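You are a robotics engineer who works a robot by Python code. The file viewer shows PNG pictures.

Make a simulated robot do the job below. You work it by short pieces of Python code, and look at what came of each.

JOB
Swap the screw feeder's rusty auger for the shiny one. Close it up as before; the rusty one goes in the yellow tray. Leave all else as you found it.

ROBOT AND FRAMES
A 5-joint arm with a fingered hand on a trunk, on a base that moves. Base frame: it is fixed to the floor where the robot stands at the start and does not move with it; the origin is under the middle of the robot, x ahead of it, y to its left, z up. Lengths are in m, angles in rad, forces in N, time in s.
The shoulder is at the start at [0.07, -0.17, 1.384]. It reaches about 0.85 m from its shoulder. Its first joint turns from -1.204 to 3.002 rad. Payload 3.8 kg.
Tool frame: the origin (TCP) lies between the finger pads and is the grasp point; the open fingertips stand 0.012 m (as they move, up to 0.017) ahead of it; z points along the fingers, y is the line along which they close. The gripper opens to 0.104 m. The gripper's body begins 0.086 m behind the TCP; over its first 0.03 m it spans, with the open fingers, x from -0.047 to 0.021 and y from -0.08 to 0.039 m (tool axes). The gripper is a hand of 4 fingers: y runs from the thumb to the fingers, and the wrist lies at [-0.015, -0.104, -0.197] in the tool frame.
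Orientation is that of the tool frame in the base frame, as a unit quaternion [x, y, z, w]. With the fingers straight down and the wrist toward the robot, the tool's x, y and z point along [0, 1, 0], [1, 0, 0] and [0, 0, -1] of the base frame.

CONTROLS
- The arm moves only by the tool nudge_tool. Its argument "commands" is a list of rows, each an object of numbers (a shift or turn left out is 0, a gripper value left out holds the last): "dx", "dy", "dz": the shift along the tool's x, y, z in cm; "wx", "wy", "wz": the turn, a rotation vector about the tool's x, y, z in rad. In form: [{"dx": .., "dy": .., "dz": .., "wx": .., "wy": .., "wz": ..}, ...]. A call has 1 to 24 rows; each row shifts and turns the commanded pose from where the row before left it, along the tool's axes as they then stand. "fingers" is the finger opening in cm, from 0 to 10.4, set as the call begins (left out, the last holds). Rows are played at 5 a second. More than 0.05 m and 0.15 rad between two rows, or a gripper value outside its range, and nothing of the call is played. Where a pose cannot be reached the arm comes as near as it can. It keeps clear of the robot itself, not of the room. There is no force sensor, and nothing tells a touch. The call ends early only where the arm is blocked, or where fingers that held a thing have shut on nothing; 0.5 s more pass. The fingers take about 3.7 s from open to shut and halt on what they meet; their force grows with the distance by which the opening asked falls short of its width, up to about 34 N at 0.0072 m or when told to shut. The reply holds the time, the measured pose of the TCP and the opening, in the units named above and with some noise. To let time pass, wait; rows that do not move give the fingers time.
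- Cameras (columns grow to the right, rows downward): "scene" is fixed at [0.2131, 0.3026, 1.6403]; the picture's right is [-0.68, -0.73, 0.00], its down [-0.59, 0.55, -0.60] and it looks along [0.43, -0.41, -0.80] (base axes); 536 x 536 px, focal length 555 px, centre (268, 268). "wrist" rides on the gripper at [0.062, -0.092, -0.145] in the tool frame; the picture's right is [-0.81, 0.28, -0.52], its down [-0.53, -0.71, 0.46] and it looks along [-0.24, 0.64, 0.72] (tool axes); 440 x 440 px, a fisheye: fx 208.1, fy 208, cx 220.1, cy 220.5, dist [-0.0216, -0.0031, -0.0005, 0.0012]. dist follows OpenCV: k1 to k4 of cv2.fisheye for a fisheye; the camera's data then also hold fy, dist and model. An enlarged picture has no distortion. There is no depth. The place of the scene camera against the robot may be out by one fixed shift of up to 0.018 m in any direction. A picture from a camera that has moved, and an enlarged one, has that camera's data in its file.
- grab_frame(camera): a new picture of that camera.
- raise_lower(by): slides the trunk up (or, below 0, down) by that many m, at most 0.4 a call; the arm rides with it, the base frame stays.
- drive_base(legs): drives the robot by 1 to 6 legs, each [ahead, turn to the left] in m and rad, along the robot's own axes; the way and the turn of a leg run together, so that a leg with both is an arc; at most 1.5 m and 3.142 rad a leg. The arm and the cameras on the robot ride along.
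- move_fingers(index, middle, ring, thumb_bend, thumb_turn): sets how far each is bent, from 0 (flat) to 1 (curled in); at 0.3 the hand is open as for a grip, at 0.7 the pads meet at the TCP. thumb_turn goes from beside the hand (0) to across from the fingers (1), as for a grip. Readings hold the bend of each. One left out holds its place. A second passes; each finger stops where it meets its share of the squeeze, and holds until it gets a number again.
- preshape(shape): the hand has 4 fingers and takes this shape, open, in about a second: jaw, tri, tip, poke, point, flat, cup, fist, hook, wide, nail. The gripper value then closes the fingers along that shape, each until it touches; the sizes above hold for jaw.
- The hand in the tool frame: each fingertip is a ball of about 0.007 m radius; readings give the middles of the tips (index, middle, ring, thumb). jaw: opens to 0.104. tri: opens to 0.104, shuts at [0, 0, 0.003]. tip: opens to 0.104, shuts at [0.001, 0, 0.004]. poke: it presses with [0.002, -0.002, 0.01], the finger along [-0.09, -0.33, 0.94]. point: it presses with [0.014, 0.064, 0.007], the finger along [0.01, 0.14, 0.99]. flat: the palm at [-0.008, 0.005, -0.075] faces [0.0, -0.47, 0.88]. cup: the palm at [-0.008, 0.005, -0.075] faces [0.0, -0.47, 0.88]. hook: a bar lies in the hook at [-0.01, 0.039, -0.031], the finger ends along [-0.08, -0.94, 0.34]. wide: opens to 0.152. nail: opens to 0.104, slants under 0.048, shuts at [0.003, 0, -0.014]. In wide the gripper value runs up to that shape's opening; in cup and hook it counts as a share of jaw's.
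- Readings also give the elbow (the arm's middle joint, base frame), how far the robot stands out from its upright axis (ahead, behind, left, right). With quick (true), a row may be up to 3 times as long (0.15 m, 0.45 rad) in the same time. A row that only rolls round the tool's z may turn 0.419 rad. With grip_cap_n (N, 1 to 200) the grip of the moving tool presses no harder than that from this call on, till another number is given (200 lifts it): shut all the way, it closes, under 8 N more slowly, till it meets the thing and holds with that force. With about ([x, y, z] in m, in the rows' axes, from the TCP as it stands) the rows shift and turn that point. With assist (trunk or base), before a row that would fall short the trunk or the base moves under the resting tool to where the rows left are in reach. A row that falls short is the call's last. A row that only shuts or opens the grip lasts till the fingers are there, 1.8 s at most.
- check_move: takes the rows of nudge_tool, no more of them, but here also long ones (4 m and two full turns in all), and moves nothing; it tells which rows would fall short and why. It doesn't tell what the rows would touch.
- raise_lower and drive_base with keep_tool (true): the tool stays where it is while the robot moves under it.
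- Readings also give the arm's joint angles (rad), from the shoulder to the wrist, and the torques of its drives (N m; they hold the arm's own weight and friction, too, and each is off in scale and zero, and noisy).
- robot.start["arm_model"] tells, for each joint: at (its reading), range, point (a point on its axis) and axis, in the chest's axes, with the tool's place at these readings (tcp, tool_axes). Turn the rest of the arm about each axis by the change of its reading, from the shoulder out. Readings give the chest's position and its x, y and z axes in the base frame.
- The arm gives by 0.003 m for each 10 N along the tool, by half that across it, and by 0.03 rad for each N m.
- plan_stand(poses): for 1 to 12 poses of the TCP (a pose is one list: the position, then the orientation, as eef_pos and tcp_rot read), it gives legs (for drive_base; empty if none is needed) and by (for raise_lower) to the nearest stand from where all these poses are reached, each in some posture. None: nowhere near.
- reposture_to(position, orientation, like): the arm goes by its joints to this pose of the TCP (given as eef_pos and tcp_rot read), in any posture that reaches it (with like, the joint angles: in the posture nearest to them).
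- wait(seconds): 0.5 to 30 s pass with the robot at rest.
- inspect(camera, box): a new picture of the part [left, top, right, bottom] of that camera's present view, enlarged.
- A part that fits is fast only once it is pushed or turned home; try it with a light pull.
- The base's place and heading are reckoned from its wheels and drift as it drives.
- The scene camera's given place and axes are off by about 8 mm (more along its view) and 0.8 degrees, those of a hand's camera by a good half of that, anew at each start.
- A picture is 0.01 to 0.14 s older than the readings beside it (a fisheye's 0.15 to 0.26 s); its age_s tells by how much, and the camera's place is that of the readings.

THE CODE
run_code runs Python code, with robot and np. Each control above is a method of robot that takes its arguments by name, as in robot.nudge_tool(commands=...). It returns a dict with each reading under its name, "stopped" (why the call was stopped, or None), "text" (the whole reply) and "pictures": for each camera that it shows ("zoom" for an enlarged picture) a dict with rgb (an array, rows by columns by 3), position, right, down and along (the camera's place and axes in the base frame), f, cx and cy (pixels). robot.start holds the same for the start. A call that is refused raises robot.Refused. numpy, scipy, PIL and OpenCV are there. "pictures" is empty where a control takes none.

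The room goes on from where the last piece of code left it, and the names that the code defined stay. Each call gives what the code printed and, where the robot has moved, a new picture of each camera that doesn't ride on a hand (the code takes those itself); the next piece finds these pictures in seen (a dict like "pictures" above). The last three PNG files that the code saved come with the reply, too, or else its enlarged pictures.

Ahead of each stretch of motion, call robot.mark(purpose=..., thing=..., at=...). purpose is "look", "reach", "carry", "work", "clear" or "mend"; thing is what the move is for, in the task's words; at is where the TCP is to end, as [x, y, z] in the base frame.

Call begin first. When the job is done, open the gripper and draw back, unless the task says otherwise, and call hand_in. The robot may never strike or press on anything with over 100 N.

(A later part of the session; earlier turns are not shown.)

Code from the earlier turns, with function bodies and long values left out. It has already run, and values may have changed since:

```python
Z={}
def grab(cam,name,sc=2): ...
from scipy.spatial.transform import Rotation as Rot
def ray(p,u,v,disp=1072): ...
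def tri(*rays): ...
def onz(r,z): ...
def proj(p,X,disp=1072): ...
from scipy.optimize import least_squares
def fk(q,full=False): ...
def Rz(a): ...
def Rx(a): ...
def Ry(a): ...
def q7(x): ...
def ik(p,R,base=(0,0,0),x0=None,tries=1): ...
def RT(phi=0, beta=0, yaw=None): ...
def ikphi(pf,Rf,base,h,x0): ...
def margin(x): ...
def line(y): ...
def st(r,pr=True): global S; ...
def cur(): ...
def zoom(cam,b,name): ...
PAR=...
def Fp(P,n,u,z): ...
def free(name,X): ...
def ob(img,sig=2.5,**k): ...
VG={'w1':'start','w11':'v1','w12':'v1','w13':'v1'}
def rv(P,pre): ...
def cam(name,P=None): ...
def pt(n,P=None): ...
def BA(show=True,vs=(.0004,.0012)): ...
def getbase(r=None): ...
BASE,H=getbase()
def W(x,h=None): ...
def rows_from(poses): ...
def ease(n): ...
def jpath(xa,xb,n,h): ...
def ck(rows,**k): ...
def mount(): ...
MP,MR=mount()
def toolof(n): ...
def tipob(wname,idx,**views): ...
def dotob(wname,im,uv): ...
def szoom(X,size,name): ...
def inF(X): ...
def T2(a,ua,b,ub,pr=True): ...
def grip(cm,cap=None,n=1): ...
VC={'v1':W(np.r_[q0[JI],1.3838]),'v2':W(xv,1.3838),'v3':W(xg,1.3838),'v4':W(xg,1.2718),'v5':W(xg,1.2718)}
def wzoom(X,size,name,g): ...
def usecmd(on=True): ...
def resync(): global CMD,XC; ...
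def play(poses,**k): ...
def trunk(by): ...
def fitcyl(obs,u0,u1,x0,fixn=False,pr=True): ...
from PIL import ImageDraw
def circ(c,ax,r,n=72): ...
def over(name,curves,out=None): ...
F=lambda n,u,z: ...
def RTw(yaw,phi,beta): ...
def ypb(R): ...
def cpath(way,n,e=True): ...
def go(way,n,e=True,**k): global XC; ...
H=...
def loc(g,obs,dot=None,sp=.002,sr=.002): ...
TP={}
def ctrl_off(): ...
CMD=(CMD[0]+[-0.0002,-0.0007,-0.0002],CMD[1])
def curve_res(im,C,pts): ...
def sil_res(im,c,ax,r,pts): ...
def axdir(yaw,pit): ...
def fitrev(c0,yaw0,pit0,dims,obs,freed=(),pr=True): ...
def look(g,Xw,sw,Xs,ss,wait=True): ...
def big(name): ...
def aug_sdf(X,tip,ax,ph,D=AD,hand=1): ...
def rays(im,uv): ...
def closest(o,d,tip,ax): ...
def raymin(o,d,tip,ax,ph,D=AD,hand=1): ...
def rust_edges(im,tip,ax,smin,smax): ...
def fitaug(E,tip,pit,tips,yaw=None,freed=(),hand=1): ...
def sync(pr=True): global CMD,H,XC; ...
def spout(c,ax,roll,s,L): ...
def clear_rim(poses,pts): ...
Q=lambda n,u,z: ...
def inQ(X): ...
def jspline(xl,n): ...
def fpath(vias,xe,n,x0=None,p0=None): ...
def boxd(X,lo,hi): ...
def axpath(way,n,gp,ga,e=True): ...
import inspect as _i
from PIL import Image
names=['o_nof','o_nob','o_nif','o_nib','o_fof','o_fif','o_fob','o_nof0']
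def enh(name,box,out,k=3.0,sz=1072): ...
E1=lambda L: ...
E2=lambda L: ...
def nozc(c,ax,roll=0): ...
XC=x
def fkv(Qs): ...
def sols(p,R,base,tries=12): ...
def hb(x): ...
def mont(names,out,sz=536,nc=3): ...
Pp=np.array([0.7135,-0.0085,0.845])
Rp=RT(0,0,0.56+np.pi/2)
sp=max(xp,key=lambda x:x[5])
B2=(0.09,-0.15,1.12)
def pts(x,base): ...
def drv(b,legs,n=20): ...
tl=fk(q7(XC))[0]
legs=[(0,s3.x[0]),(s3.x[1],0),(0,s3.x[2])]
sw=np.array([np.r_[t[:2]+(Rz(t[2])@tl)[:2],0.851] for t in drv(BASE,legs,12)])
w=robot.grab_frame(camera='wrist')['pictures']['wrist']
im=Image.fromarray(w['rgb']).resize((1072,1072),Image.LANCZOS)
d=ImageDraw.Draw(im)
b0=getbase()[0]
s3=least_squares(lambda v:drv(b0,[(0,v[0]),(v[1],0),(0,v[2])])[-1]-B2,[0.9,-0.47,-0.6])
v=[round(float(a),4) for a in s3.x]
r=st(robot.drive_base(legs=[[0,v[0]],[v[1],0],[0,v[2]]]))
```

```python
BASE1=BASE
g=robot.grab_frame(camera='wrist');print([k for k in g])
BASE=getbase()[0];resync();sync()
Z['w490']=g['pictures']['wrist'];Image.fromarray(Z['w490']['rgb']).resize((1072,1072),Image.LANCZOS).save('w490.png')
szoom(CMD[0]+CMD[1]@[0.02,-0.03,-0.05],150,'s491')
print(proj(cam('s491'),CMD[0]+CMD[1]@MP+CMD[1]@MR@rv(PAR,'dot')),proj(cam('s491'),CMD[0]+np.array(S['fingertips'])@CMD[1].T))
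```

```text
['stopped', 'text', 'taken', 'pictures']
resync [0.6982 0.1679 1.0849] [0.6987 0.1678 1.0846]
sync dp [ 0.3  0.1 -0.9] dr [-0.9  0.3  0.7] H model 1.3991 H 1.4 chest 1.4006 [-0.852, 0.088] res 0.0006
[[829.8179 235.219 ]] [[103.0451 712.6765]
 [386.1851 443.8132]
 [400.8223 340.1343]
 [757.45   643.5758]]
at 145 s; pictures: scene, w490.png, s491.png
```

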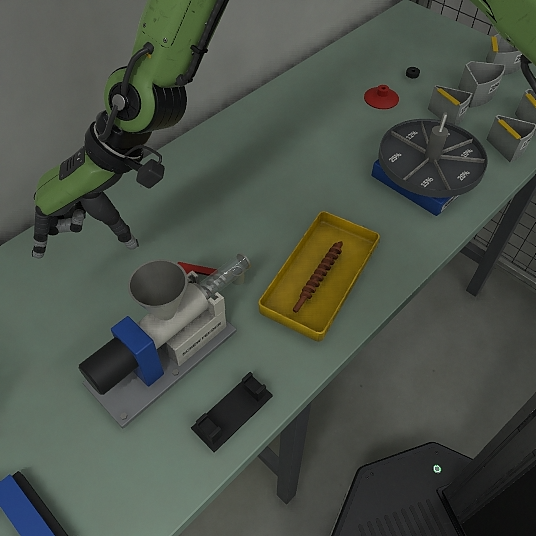

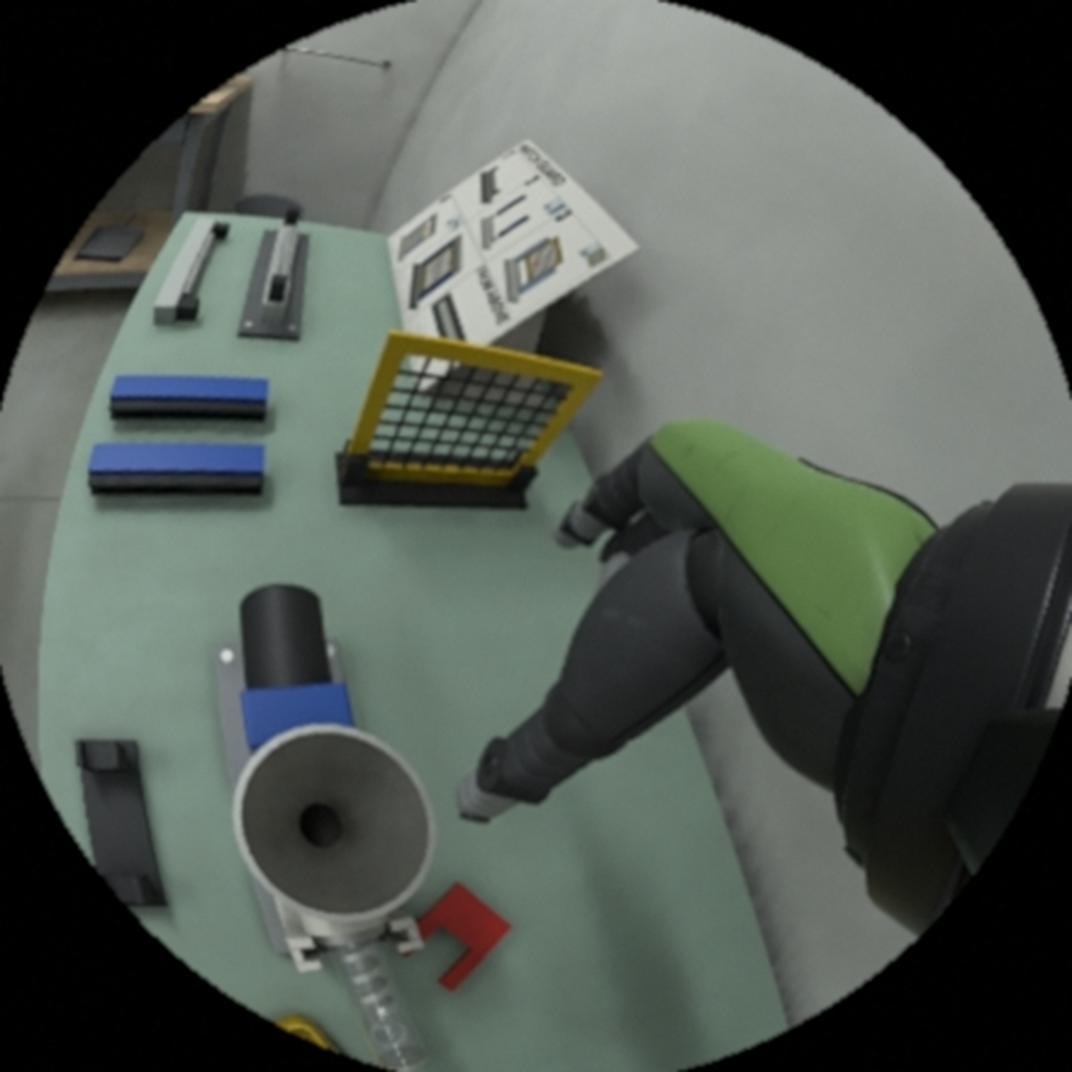

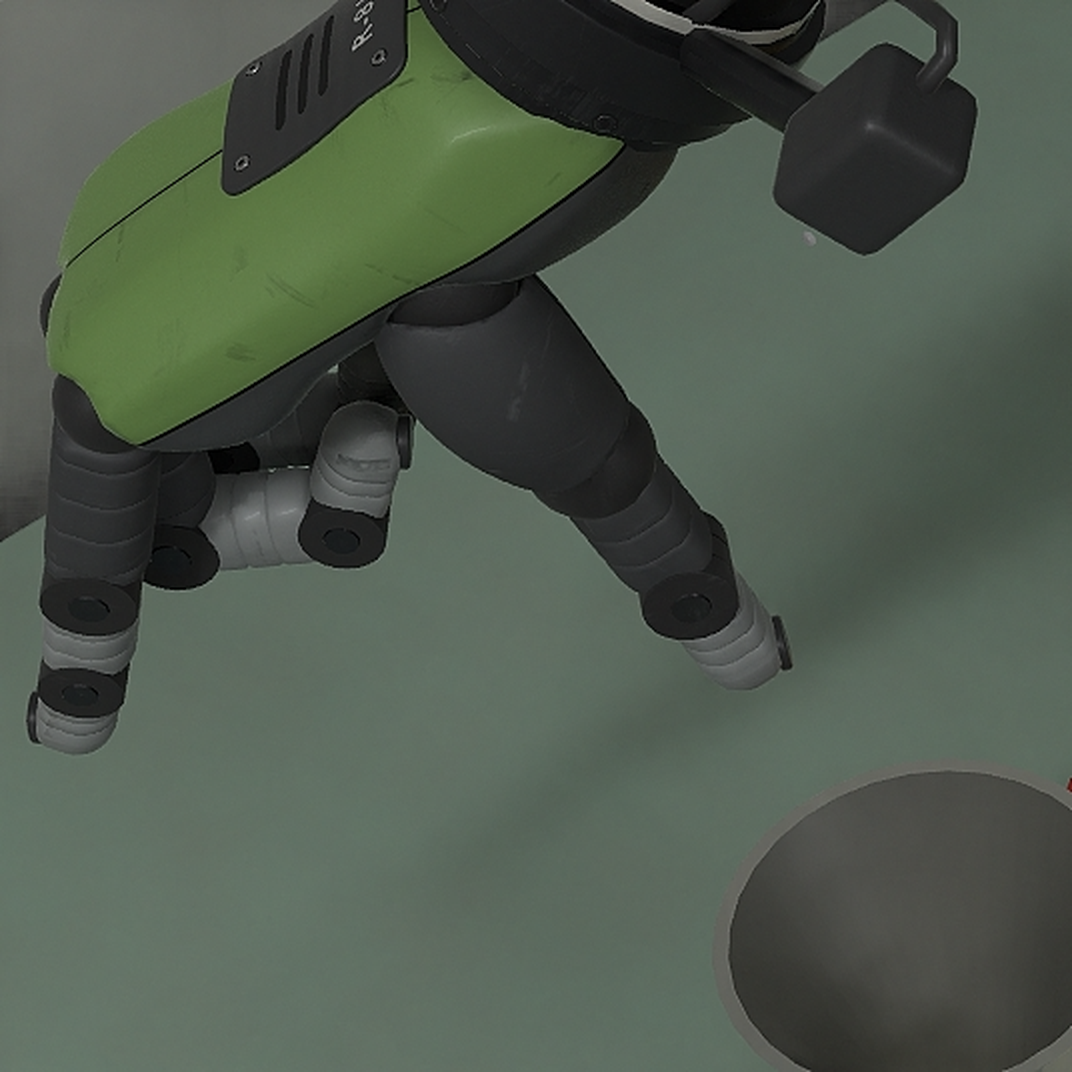

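```python
OFF=np.array([0.002,0.003,0])
a,e=ik(Pp-OFF,Rp,BASE,sp);print(a,e)
ps=jpath(XC,a,14,H);ps[0]=CMD
HP=np.array([[0,-0.06,0.01],[0,-0.02,0.005],[0,0.056,0.01],[0,0.02,0.005],[0.062,-0.092,-0.145],[-0.04,0.04,-0.03]])
for p,R in ps:
    X=p+HP@R.T;dd_=np.hypot(np.linalg.norm(X[:,:2]-F(0,0.079,0)[:2],axis=1)-0.04,X[:,2]-1.03);print(p.round(3),dd_.min().round(3))
print(ck(rows_from(ps)))
```

```text
[-1.0041  1.8691  1.2621  0.869   1.0207  1.2157] 1.2031262279023927e-09
[0.699 0.168 1.084] 0.041
[0.7   0.162 1.081] 0.04
[0.701 0.154 1.076] 0.037
[0.703 0.142 1.07 ] 0.037
[0.705 0.129 1.063] 0.043
[0.707 0.114 1.056] 0.046
[0.709 0.097 1.05 ] 0.048
[0.711 0.08  1.044] 0.048
[0.712 0.063 1.04 ] 0.042
[0.713 0.046 1.036] 0.04
[0.713 0.03  1.033] 0.041
[0.713 0.016 1.031] 0.045
[0.713 0.004 1.03 ] 0.051
[ 0.712 -0.005  1.03 ] 0.056
[ 0.711 -0.012  1.029] 0.06
every row is in reach
at 145 s; pictures: scene
```

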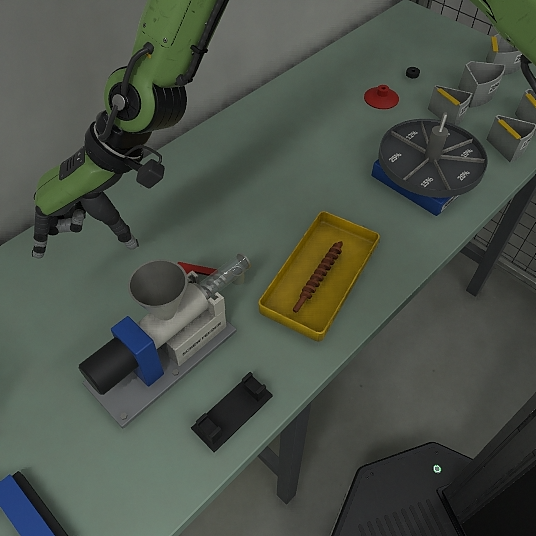

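```python
play(ps,fingers=2.3);XC=np.r_[a[:5],H]
st(robot.wait(seconds=0.5));print(S['fingertips'])
wzoom(CMD[0]+CMD[1]@[0,0,-0.015],80,'w501','v50');szoom(CMD[0]+CMD[1]@[0,0,-0.03],90,'s501');wzoom(np.array([0.68,0.02,0.88]),120,'w502','v50')
```

```text
t 148.2 stop None p [0.7113, -0.0121, 1.0289] q [-0.277, 0.961, 0.002, 0.0] gap 0.0235 
  j [-1.002, 1.866, 0.0, 1.26, 0.0, 0.873, 1.019] tq [7.22, 7.9, 0.56, -2.06, -0.11, 0.33, 0.17] 
  base [0.0914, -0.1368, 1.126] chest [0.0907, -0.1393, 1.4011] bend [0.71, 0.93, 0.95, 0.5, 1.0]
  err mm [-0.2 -0.6 -0.4] mrad [3.8 1.1 1.3]
t 148.7 stop None p [0.7112, -0.0117, 1.029] q [-0.276, 0.961, 0.0, -0.001] gap 0.0235 
  j [-1.004, 1.868, 0.0, 1.262, 0.0, 0.871, 1.023] tq [7.26, 7.57, 0.28, -1.89, -0.1, 0.23, 0.15] 
  base [0.0913, -0.1368, 1.126] chest [0.0907, -0.1393, 1.4011] bend [0.71, 0.93, 0.95, 0.5, 1.0]
[[0.0016, 0.0185, -0.0135], [-0.0094, -0.0035, -0.0465], [-0.0254, -0.0071, -0.0558], [0.0026, -0.0198, -0.0145]]
at 149 s; pictures: scene, w501.png, s501.png, w502.png
```

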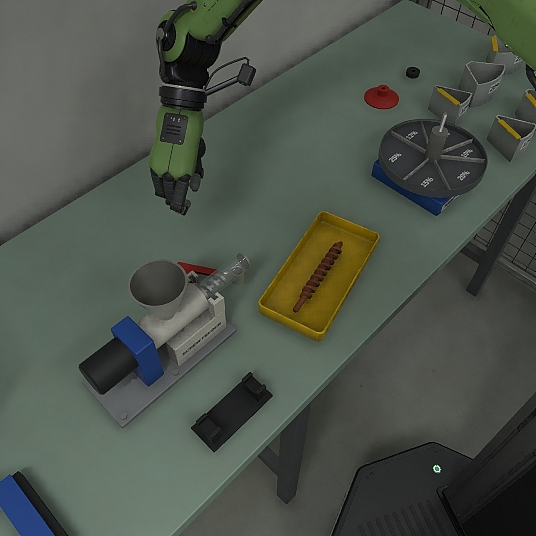

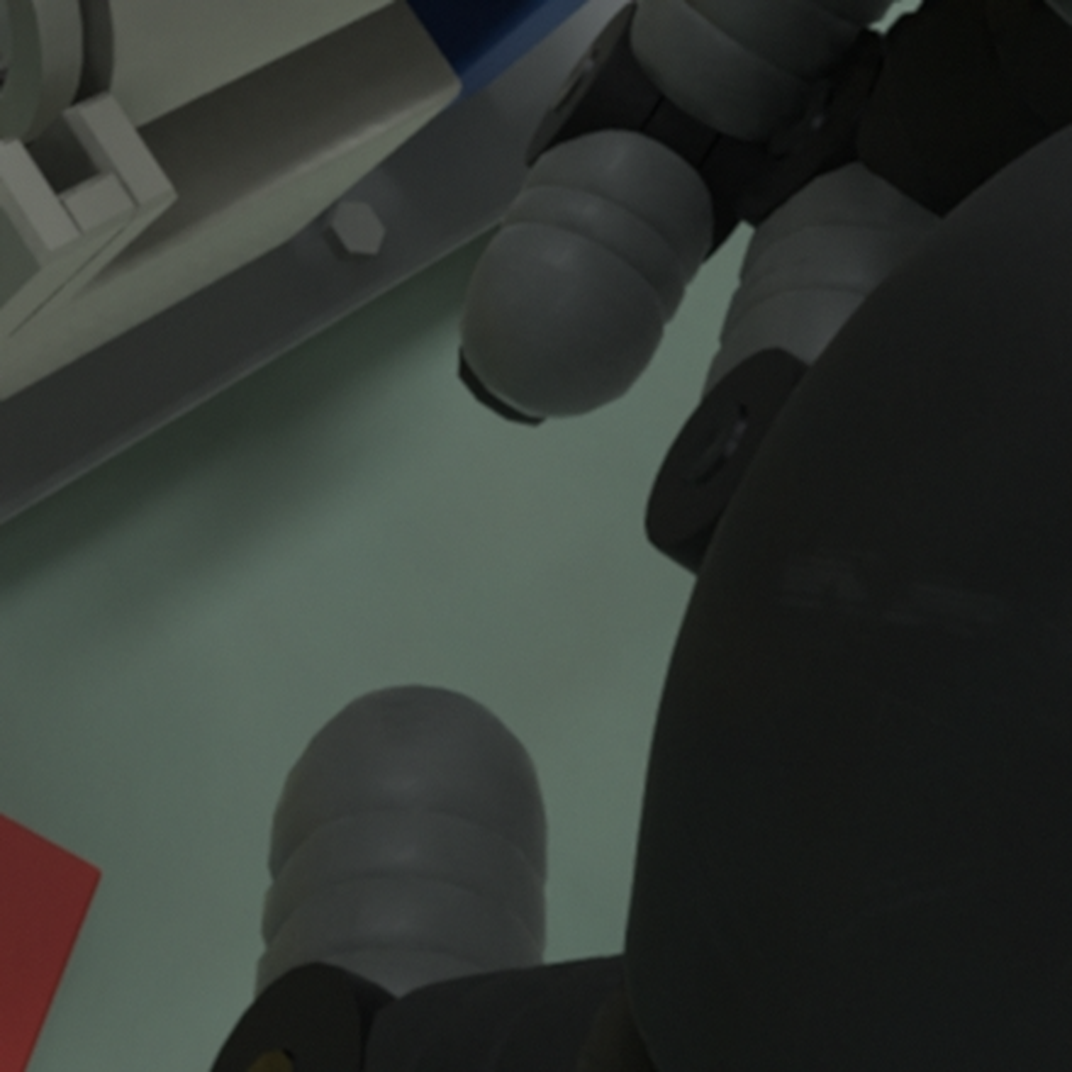

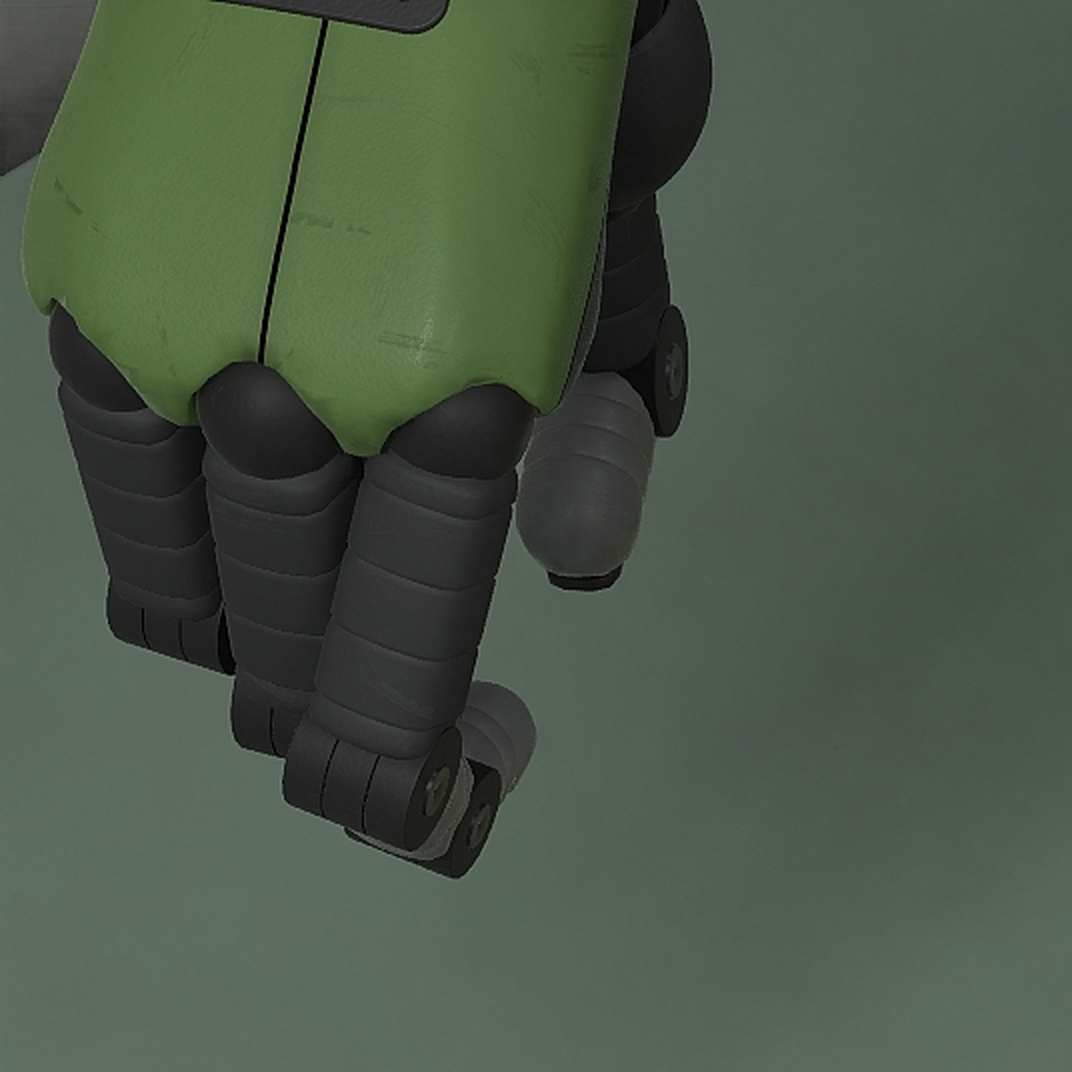

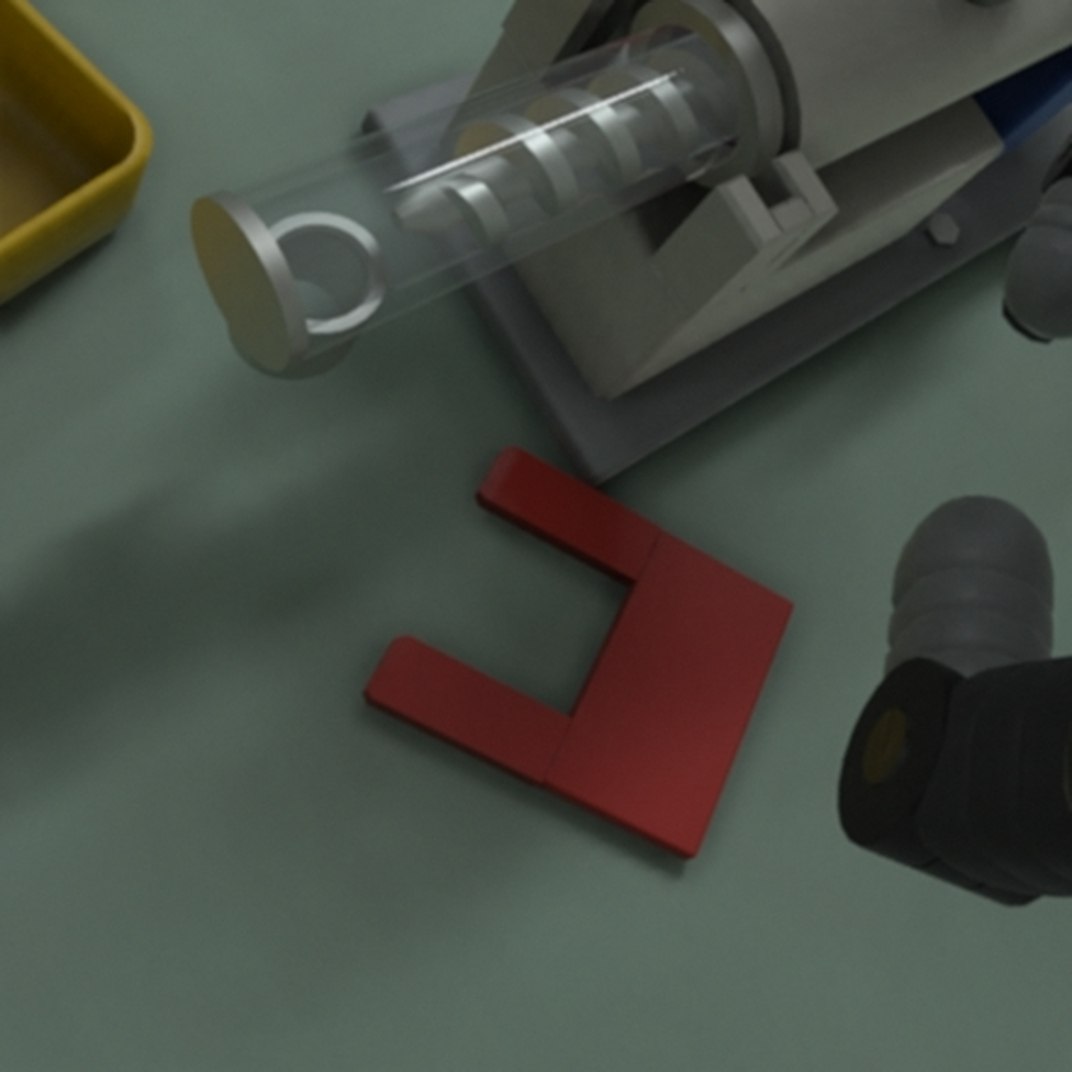

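```python
sync();VC['v50']=(CMD[0].copy(),CMD[1].copy());usecmd()
def tray_(name,u,v,g=None):
    p,R=TP.get(VG[name],VC[VG[name]]) if g is None else TP[g];o,d=ray(cam(name),u,v);return R.T@(o-p),R.T@d
def onx(r,x): o,d=r;return o+d*(x-o[0])/d[0]
print('ball',onx(tray_('w501',563,318),0.0016),'nail',onx(tray_('w501',496,404),0.0016),'thumb ball',onx(tray_('w501',410,820),0.0026))
print('DIP',onx(tray_('w501',583,70),0.0016+0.0095),'IP',onx(tray_('w502',885,745),0.0026+0.0105))
szoom(CMD[0]+CMD[1]@MP,90,'s502')
for n in names+['pl_nf']: print(n,proj(cam('w502'),pt(n))[0].round(0))
print(proj(cam('s501'),CMD[0]+np.array(S['fingertips'])@CMD[1].T),proj(cam('s502'),CMD[0]+CMD[1]@MP+CMD[1]@MR@rv(PAR,'dot')))
wzoom(np.array([0.708,0.015,0.857]),74,'w503','v50');wzoom(F(0.01,0.0,0.93),80,'w504','v50')
```

```text
sync dp [ 0.1 -0.   0. ] dr [ 0.1  0.2 -0.7] H model 1.4 H 1.4 chest 1.4011 [-0.852, 0.088] res 0.0006
ball [ 0.0016  0.0196 -0.0136] nail [ 0.0016  0.015  -0.007 ] thumb ball [ 0.0026 -0.0208 -0.0154]
DIP [ 0.0111  0.0295 -0.0253] IP [ 0.0131 -0.0463 -0.0306]
o_nof [575. -67.]
o_nob [658. -92.]
o_nif [616.  -6.]
o_nib [697. -34.]
o_fof [782. 246.]
o_fif [740. 182.]
o_fob [858. 205.]
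o_nof0 [521.  23.]
pl_nf [389. 109.]
[[515.1205 731.471 ]
 [458.4644 399.5766]
 [334.2626 300.3034]
 [620.8586 513.003 ]] [[610.4564 492.013 ]]
at 149 s; pictures: scene, s502.png, w503.png, w504.png
```

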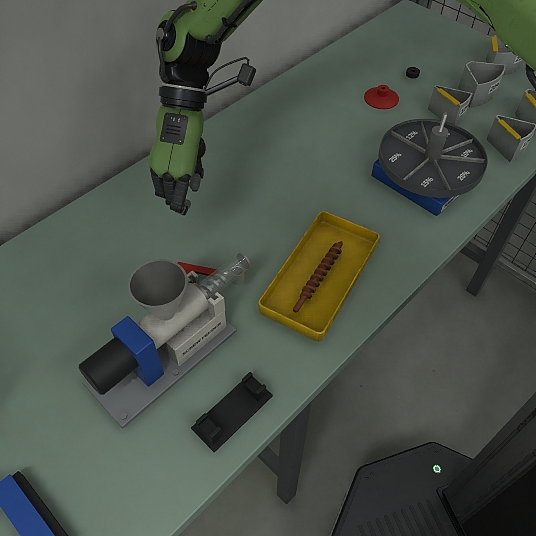

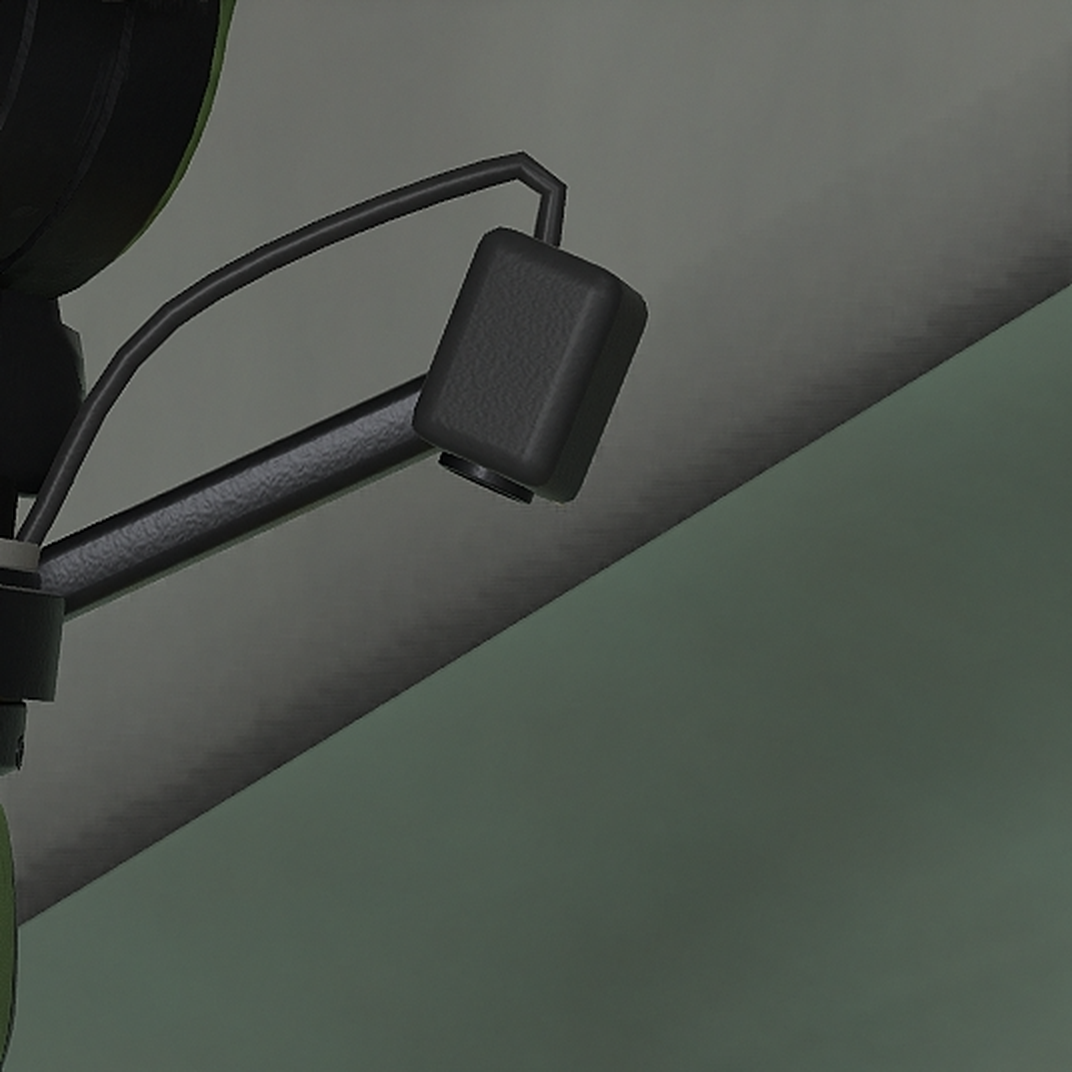

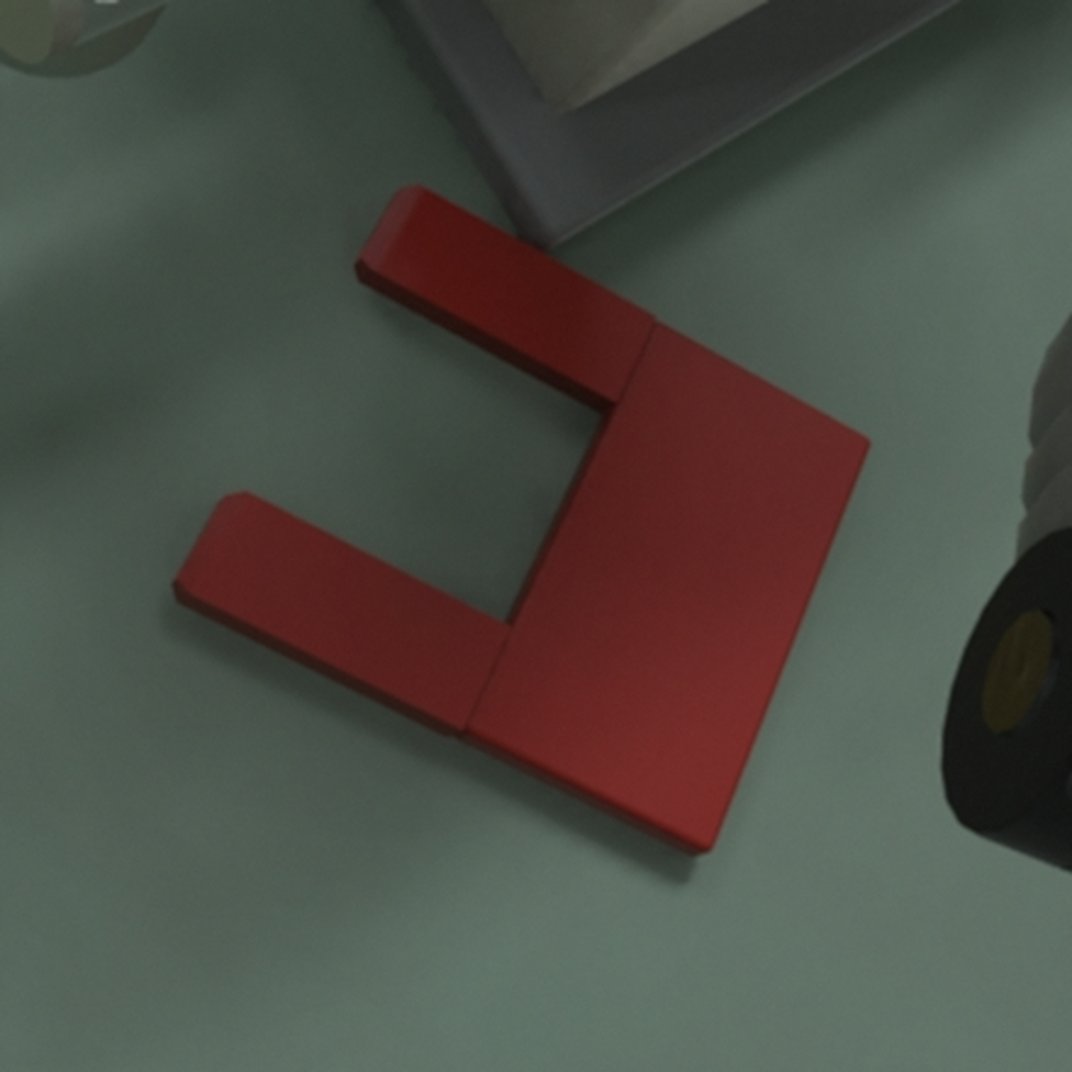

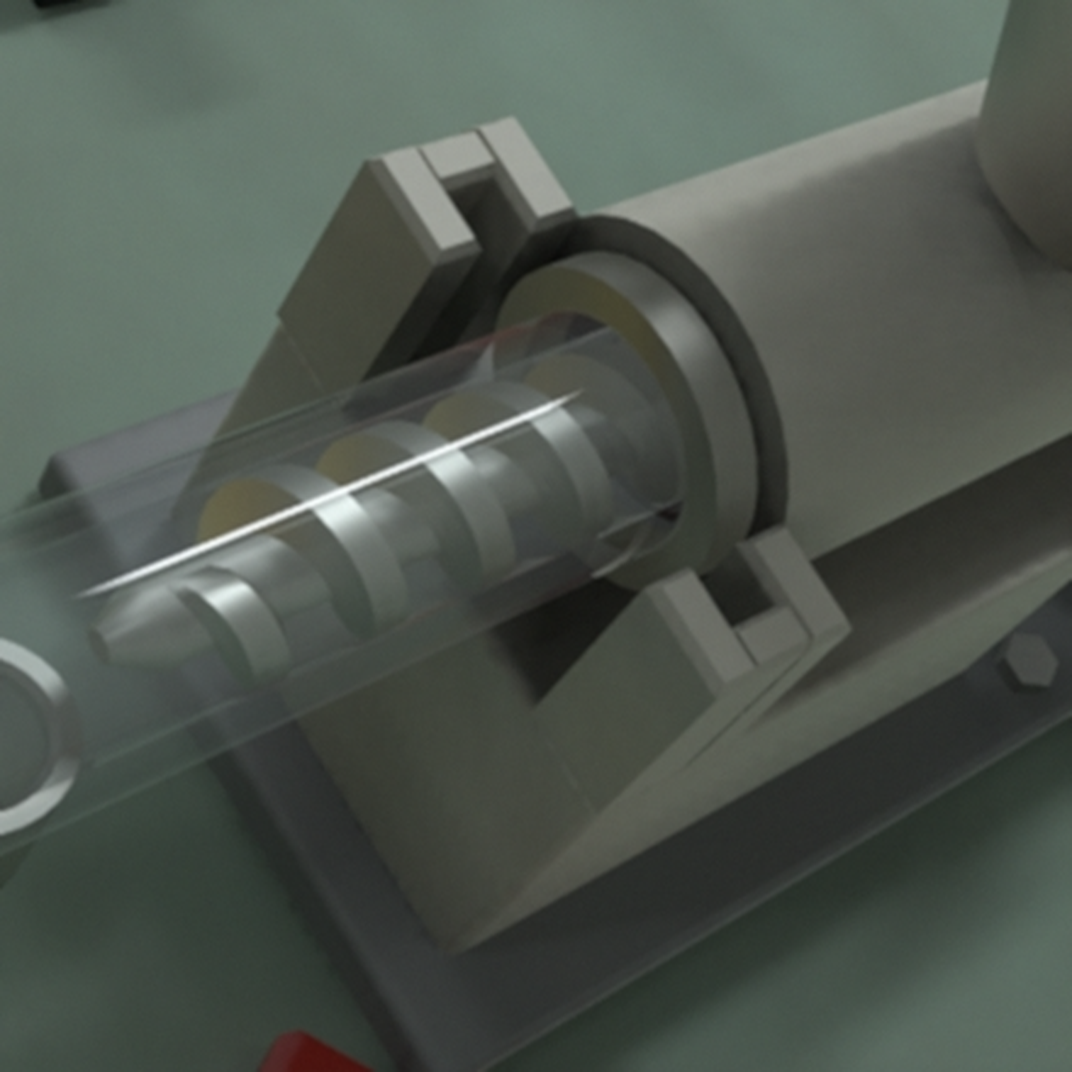

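```python
def loc2(g,obs,tips=(),sp=.005,sr=.004,pr=True):
    """obs: {img:[(X,uv)]}; tips: [(simg,tool point,uv)]"""
    usecmd()
    wn=[n for n in VG if VG[n]==g][0];w=Z[wn];p,R=VC[g]
    def tp(x):
        D=Rot.from_rotvec(x[3:]).as_matrix();return w['position']+x[:3]+D@(p-w['position']),D@R
    def f(x):
        for i in range(3): PAR[f'{g}p{i}']=float(x[i]);PAR[f'{g}r{i}']=float(x[3+i])
        r=[(x[:3]-OFF)/np.array([sp,sp,.002]),x[3:]/np.array([sr,sr,2*sr])]
        for im,L in obs.items():
            r.append(((proj(cam(im),np.array([pt(X) if isinstance(X,str) else X for X,_ in L]))-np.array([uv for _,uv in L]))/3).ravel())
        pp,RR=tp(x)
        for im,q,uv,sd in tips: r.append((proj(cam(im),pp+RR@np.array(q))[0]-uv)/sd)
        return np.concatenate(r)
    s=least_squares(f,np.zeros(6),x_scale=.001);f(s.x);TP[g]=tp(s.x)
    if pr: print('loc',g,'true-cmd mm',((TP[g][0]-p)*1e3).round(1),'mrad',(s.x[3:]*1e3).round(1),'res',s.fun[6:].round(1))
    return TP[g]
loc2('v50',{'w504':[('o_nof',(368,158)),('o_nob',(516,116)),('o_nif',(438,265)),('o_nib',(580,216)),('o_fof',(719,697)),('o_fif',(649,587)),('o_fob',(853,628)),('o_nof0',(279,315)),(F(0.0216,0.0201,0.947),(785,525))]},
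 [('s501',[0.0026,-0.0198,-0.0145],(581,511),6),('s502',MP+MR@rv(PAR,'wp'),(484,486),10)])
CP={'tl':(871,440),'tr':(711,848),'ul':(613,404),'ur':(511,624),'jl':(655,321),'jr':(467,730),'fro':(178,580),'fri':(245,492),'fli':(361,260),'flo':(418,185)}
CW={k:onz(ray(cam('w503'),*uv),0.8573) for k,uv in CP.items()}
for k in CW: print(k,CW[k])
print(onz(ray(cam('s461'),157,318),0.8573),onz(ray(cam('s461'),382,363),0.8573),onz(ray(cam('s461'),357,431),0.8573))
T2('s461',(157,318),'w503',CP['tr']);T2('s461',(382,363),'w503',CP['jr']);T2('s461',(357,431),'w503',CP['ur'])
```

```text
loc v50 true-cmd mm [2.3 4.2 1.5] mrad [-2.9  3.6 10.5] res [ 0.9  0.8 -0.5  0.6  0.2 -0.1  0.   0.4  0.  -0.4 -0.4 -0.3 -0.7 -0.3  0.9 -0.1 -0.9 -0.7 -0.1 -0.   1.4  2.7]
tl [0.7247 0.0581 0.8573]
tr [0.755  0.0097 0.8573]
ul [0.7012 0.0279 0.8573]
ur [0.7178 0.0017 0.8573]
jl [0.6946 0.0391 0.8573]
jr [ 0.7255 -0.0093  0.8573]
fro [ 0.6916 -0.0299  0.8573]
fri [ 0.6866 -0.0185  0.8573]
fli [0.668  0.008  0.8573]
flo [0.6626 0.0196 0.8573]
[0.7545 0.0113 0.8573] [ 0.7249 -0.0077  0.8573] [0.7177 0.003  0.8573]
[0.7554 0.0105 0.8556] F [126.6 -32.2 855.6] [0.0002, 0.0002]
[ 0.7258 -0.0085  0.8555] F [ 96.4 -50.3 855.5] [0.0002, 0.0002]
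[0.7181 0.0024 0.8562] F [ 89.1 -39.2 856.2] [0.0003, 0.0003]
at 149 s; pictures: none, as the robot has not moved
```

```python
trunk(0.866-CMD[0][2]);sync()
st(robot.wait(seconds=0.5));print(S['fingertips'])
wzoom(np.array([0.70,0.005,0.865]),110,'w511','v51');szoom(np.array([0.71,0.0,0.88]),90,'s511');wzoom(F(0.02,-0.01,0.92),130,'w512','v51')
```

```text
t 151.1 stop None p [0.7133, -0.0111, 0.8667] q [-0.276, 0.961, 0.001, 0.0] gap 0.0235 
  j [-1.004, 1.868, 0.0, 1.26, 0.0, 0.871, 1.023] tq [6.84, 7.13, 0.49, -1.71, -0.09, 0.2, 0.1] 
  base [0.0913, -0.1368, 1.126] chest [0.0901, -0.1379, 1.2378] bend [0.71, 0.93, 0.95, 0.5, 1.0]
  H 1.2367 [-0.689, 0.251] err mm [1.7 0.4 0.7] mrad [1.8 0.3 0.1]
sync dp [ 0.7 -0.4 -0.6] dr [0.3 1.4 0.6] H model 1.2352 H 1.2367 chest 1.2378 [-0.689, 0.251] res 0.0006
t 151.6 stop None p [0.7117, -0.0119, 0.8669] q [-0.276, 0.961, 0.0, -0.001] gap 0.0235 
  j [-1.004, 1.868, 0.0, 1.26, 0.0, 0.871, 1.023] tq [7.07, 6.85, 0.11, -1.87, -0.13, 0.24, 0.1] 
  base [0.0913, -0.1368, 1.126] chest [0.0904, -0.1379, 1.2378] bend [0.71, 0.93, 0.95, 0.5, 1.0]
[[0.0016, 0.0185, -0.0135], [-0.0094, -0.0035, -0.0465], [-0.0254, -0.0071, -0.0558], [0.0026, -0.0198, -0.0145]]
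at 152 s; pictures: scene, w511.png, s511.png, w512.png
```

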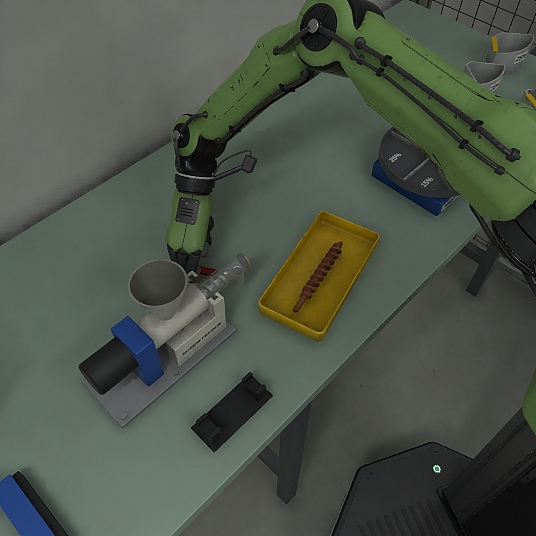

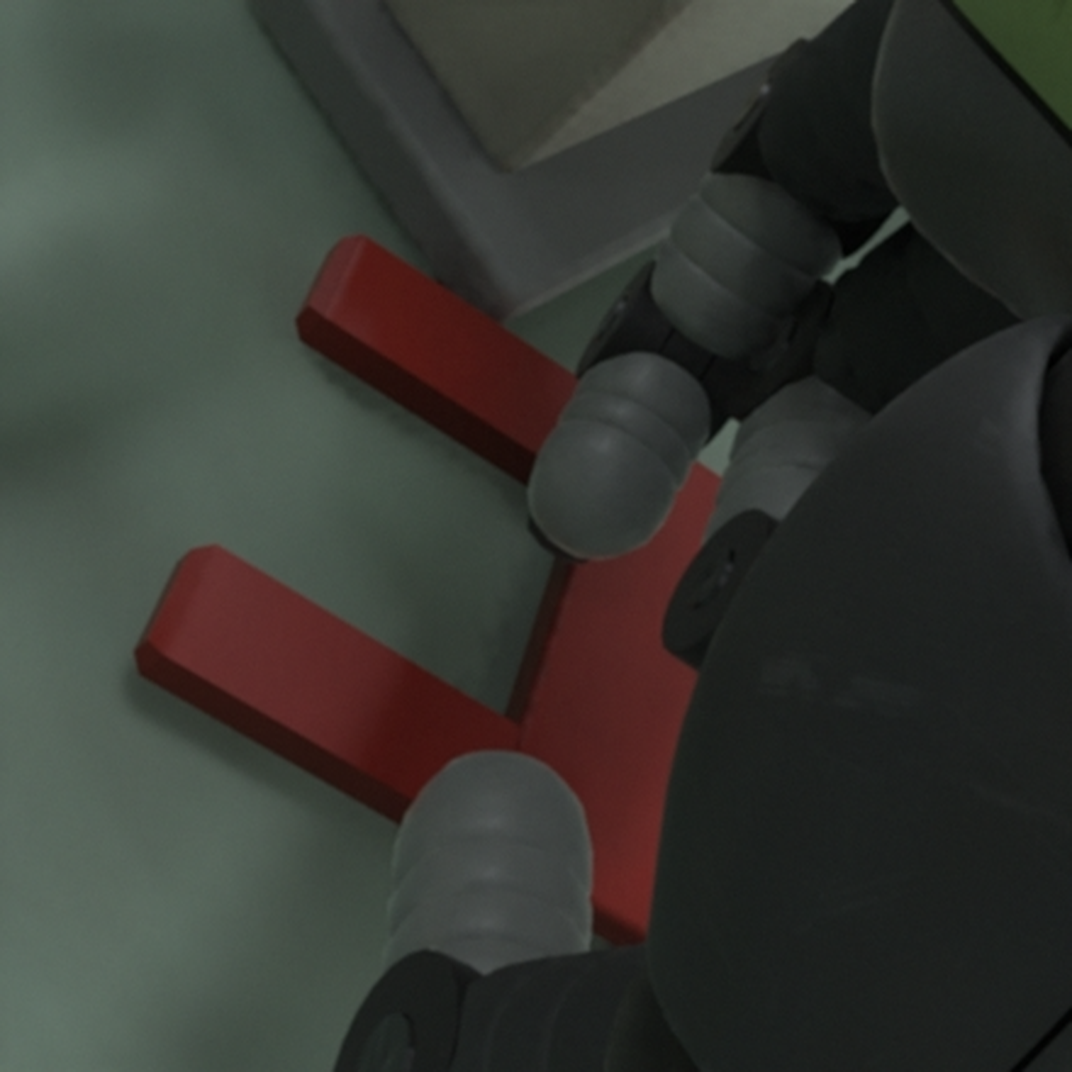

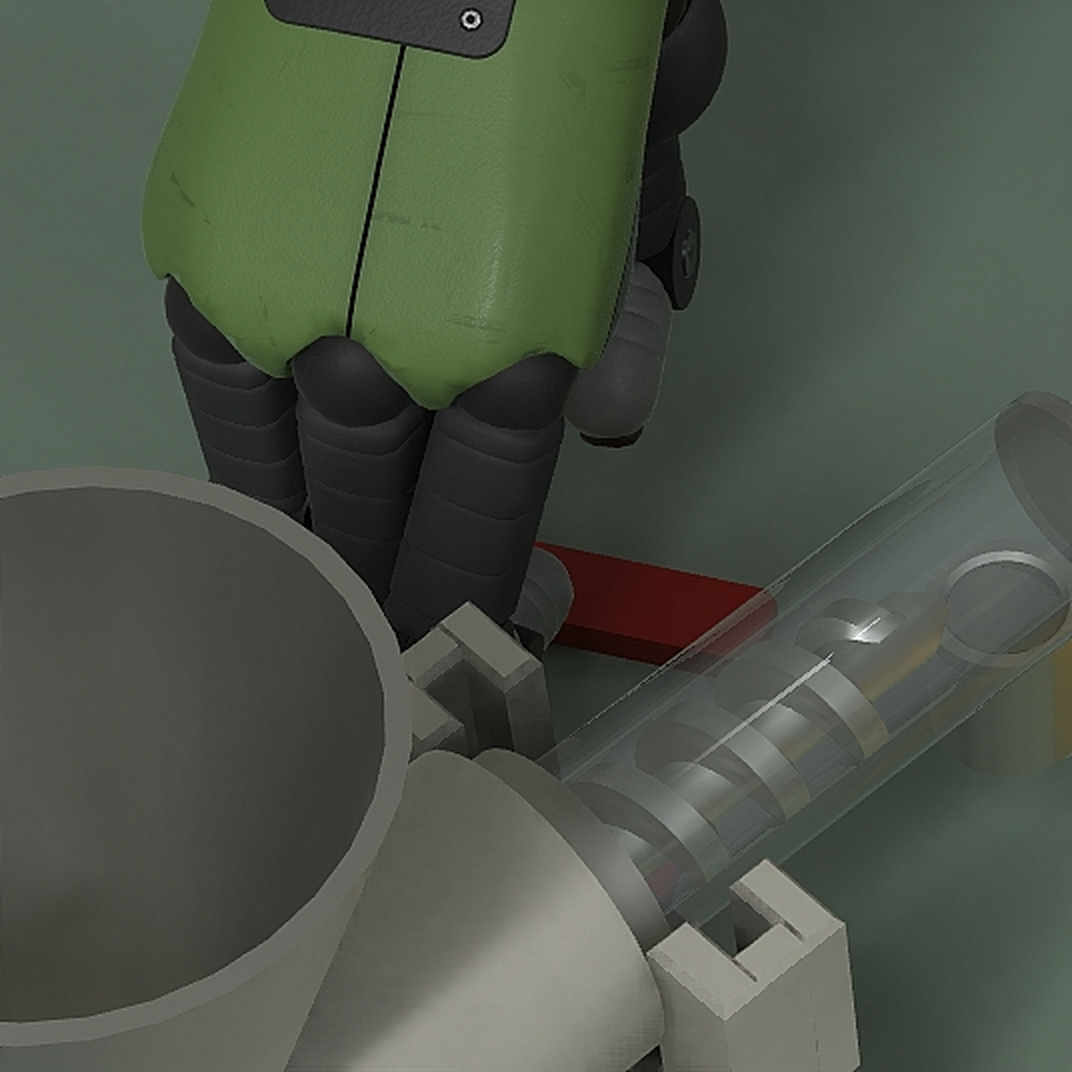

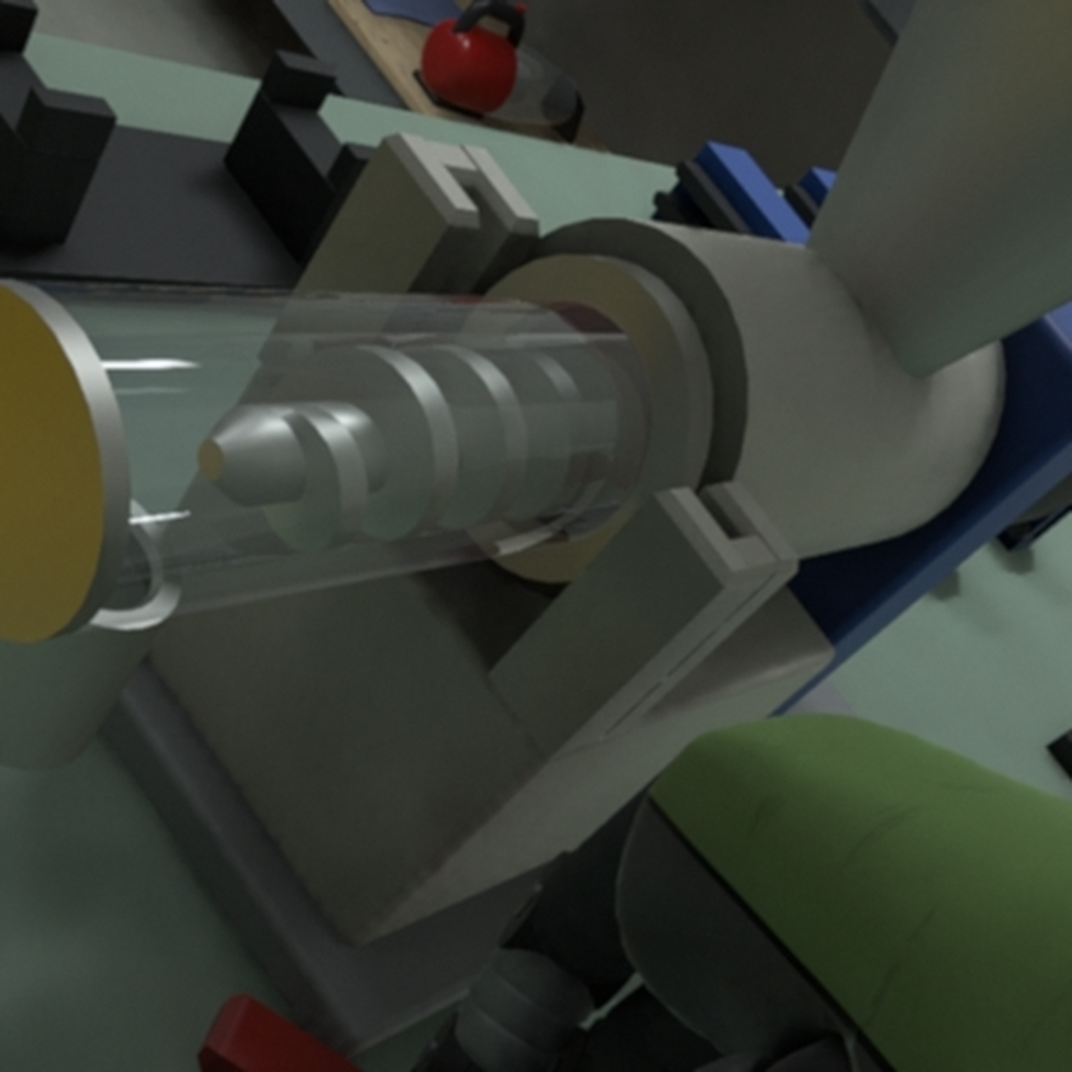

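```python
OFF=np.array([0.0025,0.004,0.0005])
loc2('v51',{'w512':[('o_nof',(385,137)),('o_nif',(447,224)),('o_nib',(540,233)),('o_fof',(722,586)),('o_fif',(654,494)),('o_fob',(800,566)),('o_nof0',(259,357))]},
 [('s511',[0.0026,-0.0198,-0.0145],(610,388),5)])
L={'ur':(521,724),'fri':(217,545),'fro_top':(168,650),'flo':(363,236),'e1':(300,731),'e2':(408,797),'i1':(400,652)}
for k,uv in L.items():
    X=onz(ray(cam('w511'),*uv),0.8563);p,R=TP['v51'];print(k,X,(R.T@(X-p)*1e3).round(1))
T2('w503',CP['ur'],'w511',L['ur']);T2('s461',(357,431),'w511',L['ur']);T2('w503',CP['fri'],'w511',L['fri']);T2('w503',CP['flo'],'w511',L['flo'])
# thickness: bottom edge ray against the vertical side plane
A=onz(ray(cam('w511'),408,797),0.8563);nrm=np.array([0.53,-0.848,0]);o,d=ray(cam('w511'),399,823);print('bottom',o+d*((A-o)@nrm)/(d@nrm))
A=onz(ray(cam('s461'),450,450),0.8563);o,d=ray(cam('s461'),450,474);print('bottom',o+d*((A-o)@nrm)/(d@nrm))
enh('w511',(100,450,636,986),'e1',k=2)
```

```text
loc v51 true-cmd mm [1.5 4.9 1.1] mrad [-1.6  0.2  5.8] res [-0.1 -0.1  1.  -0.4 -0.4  0.2  1.1 -0.2  0.1 -0.7 -1.4  0.9 -0.7  0.3  0.4  0.1]
ur [0.7176 0.003  0.8563] [-8.5  6.4 10.2]
fri [ 0.6861 -0.0171  0.8563] [28.8  6.3 10.2]
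fro_top [ 0.6928 -0.0278  0.8563] [28.9 -6.3 10.2]
flo [0.6624 0.0211 0.8563] [28.4 51.2 10.2]
e1 [ 0.7059 -0.02    0.8563] [13.7 -6.8 10.2]
e2 [ 0.717  -0.0135  0.8563] [ 0.9 -7.2 10.2]
i1 [ 0.7046 -0.0052  0.8563] [ 6.8  6.4 10.2]
[0.7176 0.0012 0.8586] F [ 88.5 -40.3 858.6] [0.0002, 0.0002]
[0.7177 0.0027 0.8569] F [ 88.7 -38.8 856.9] [0.0002, 0.0002]
[ 0.6867 -0.0193  0.8597] F [ 57.  -59.9 859.7] [0.0001, 0.0001]
[0.6629 0.0192 0.8584] F [ 34.4 -20.8 858.4] [0.0001, 0.0001]
bottom [ 0.7189 -0.0123  0.8507]
bottom [ 0.7067 -0.0048  0.8501]
at 152 s; pictures: e1.png
```

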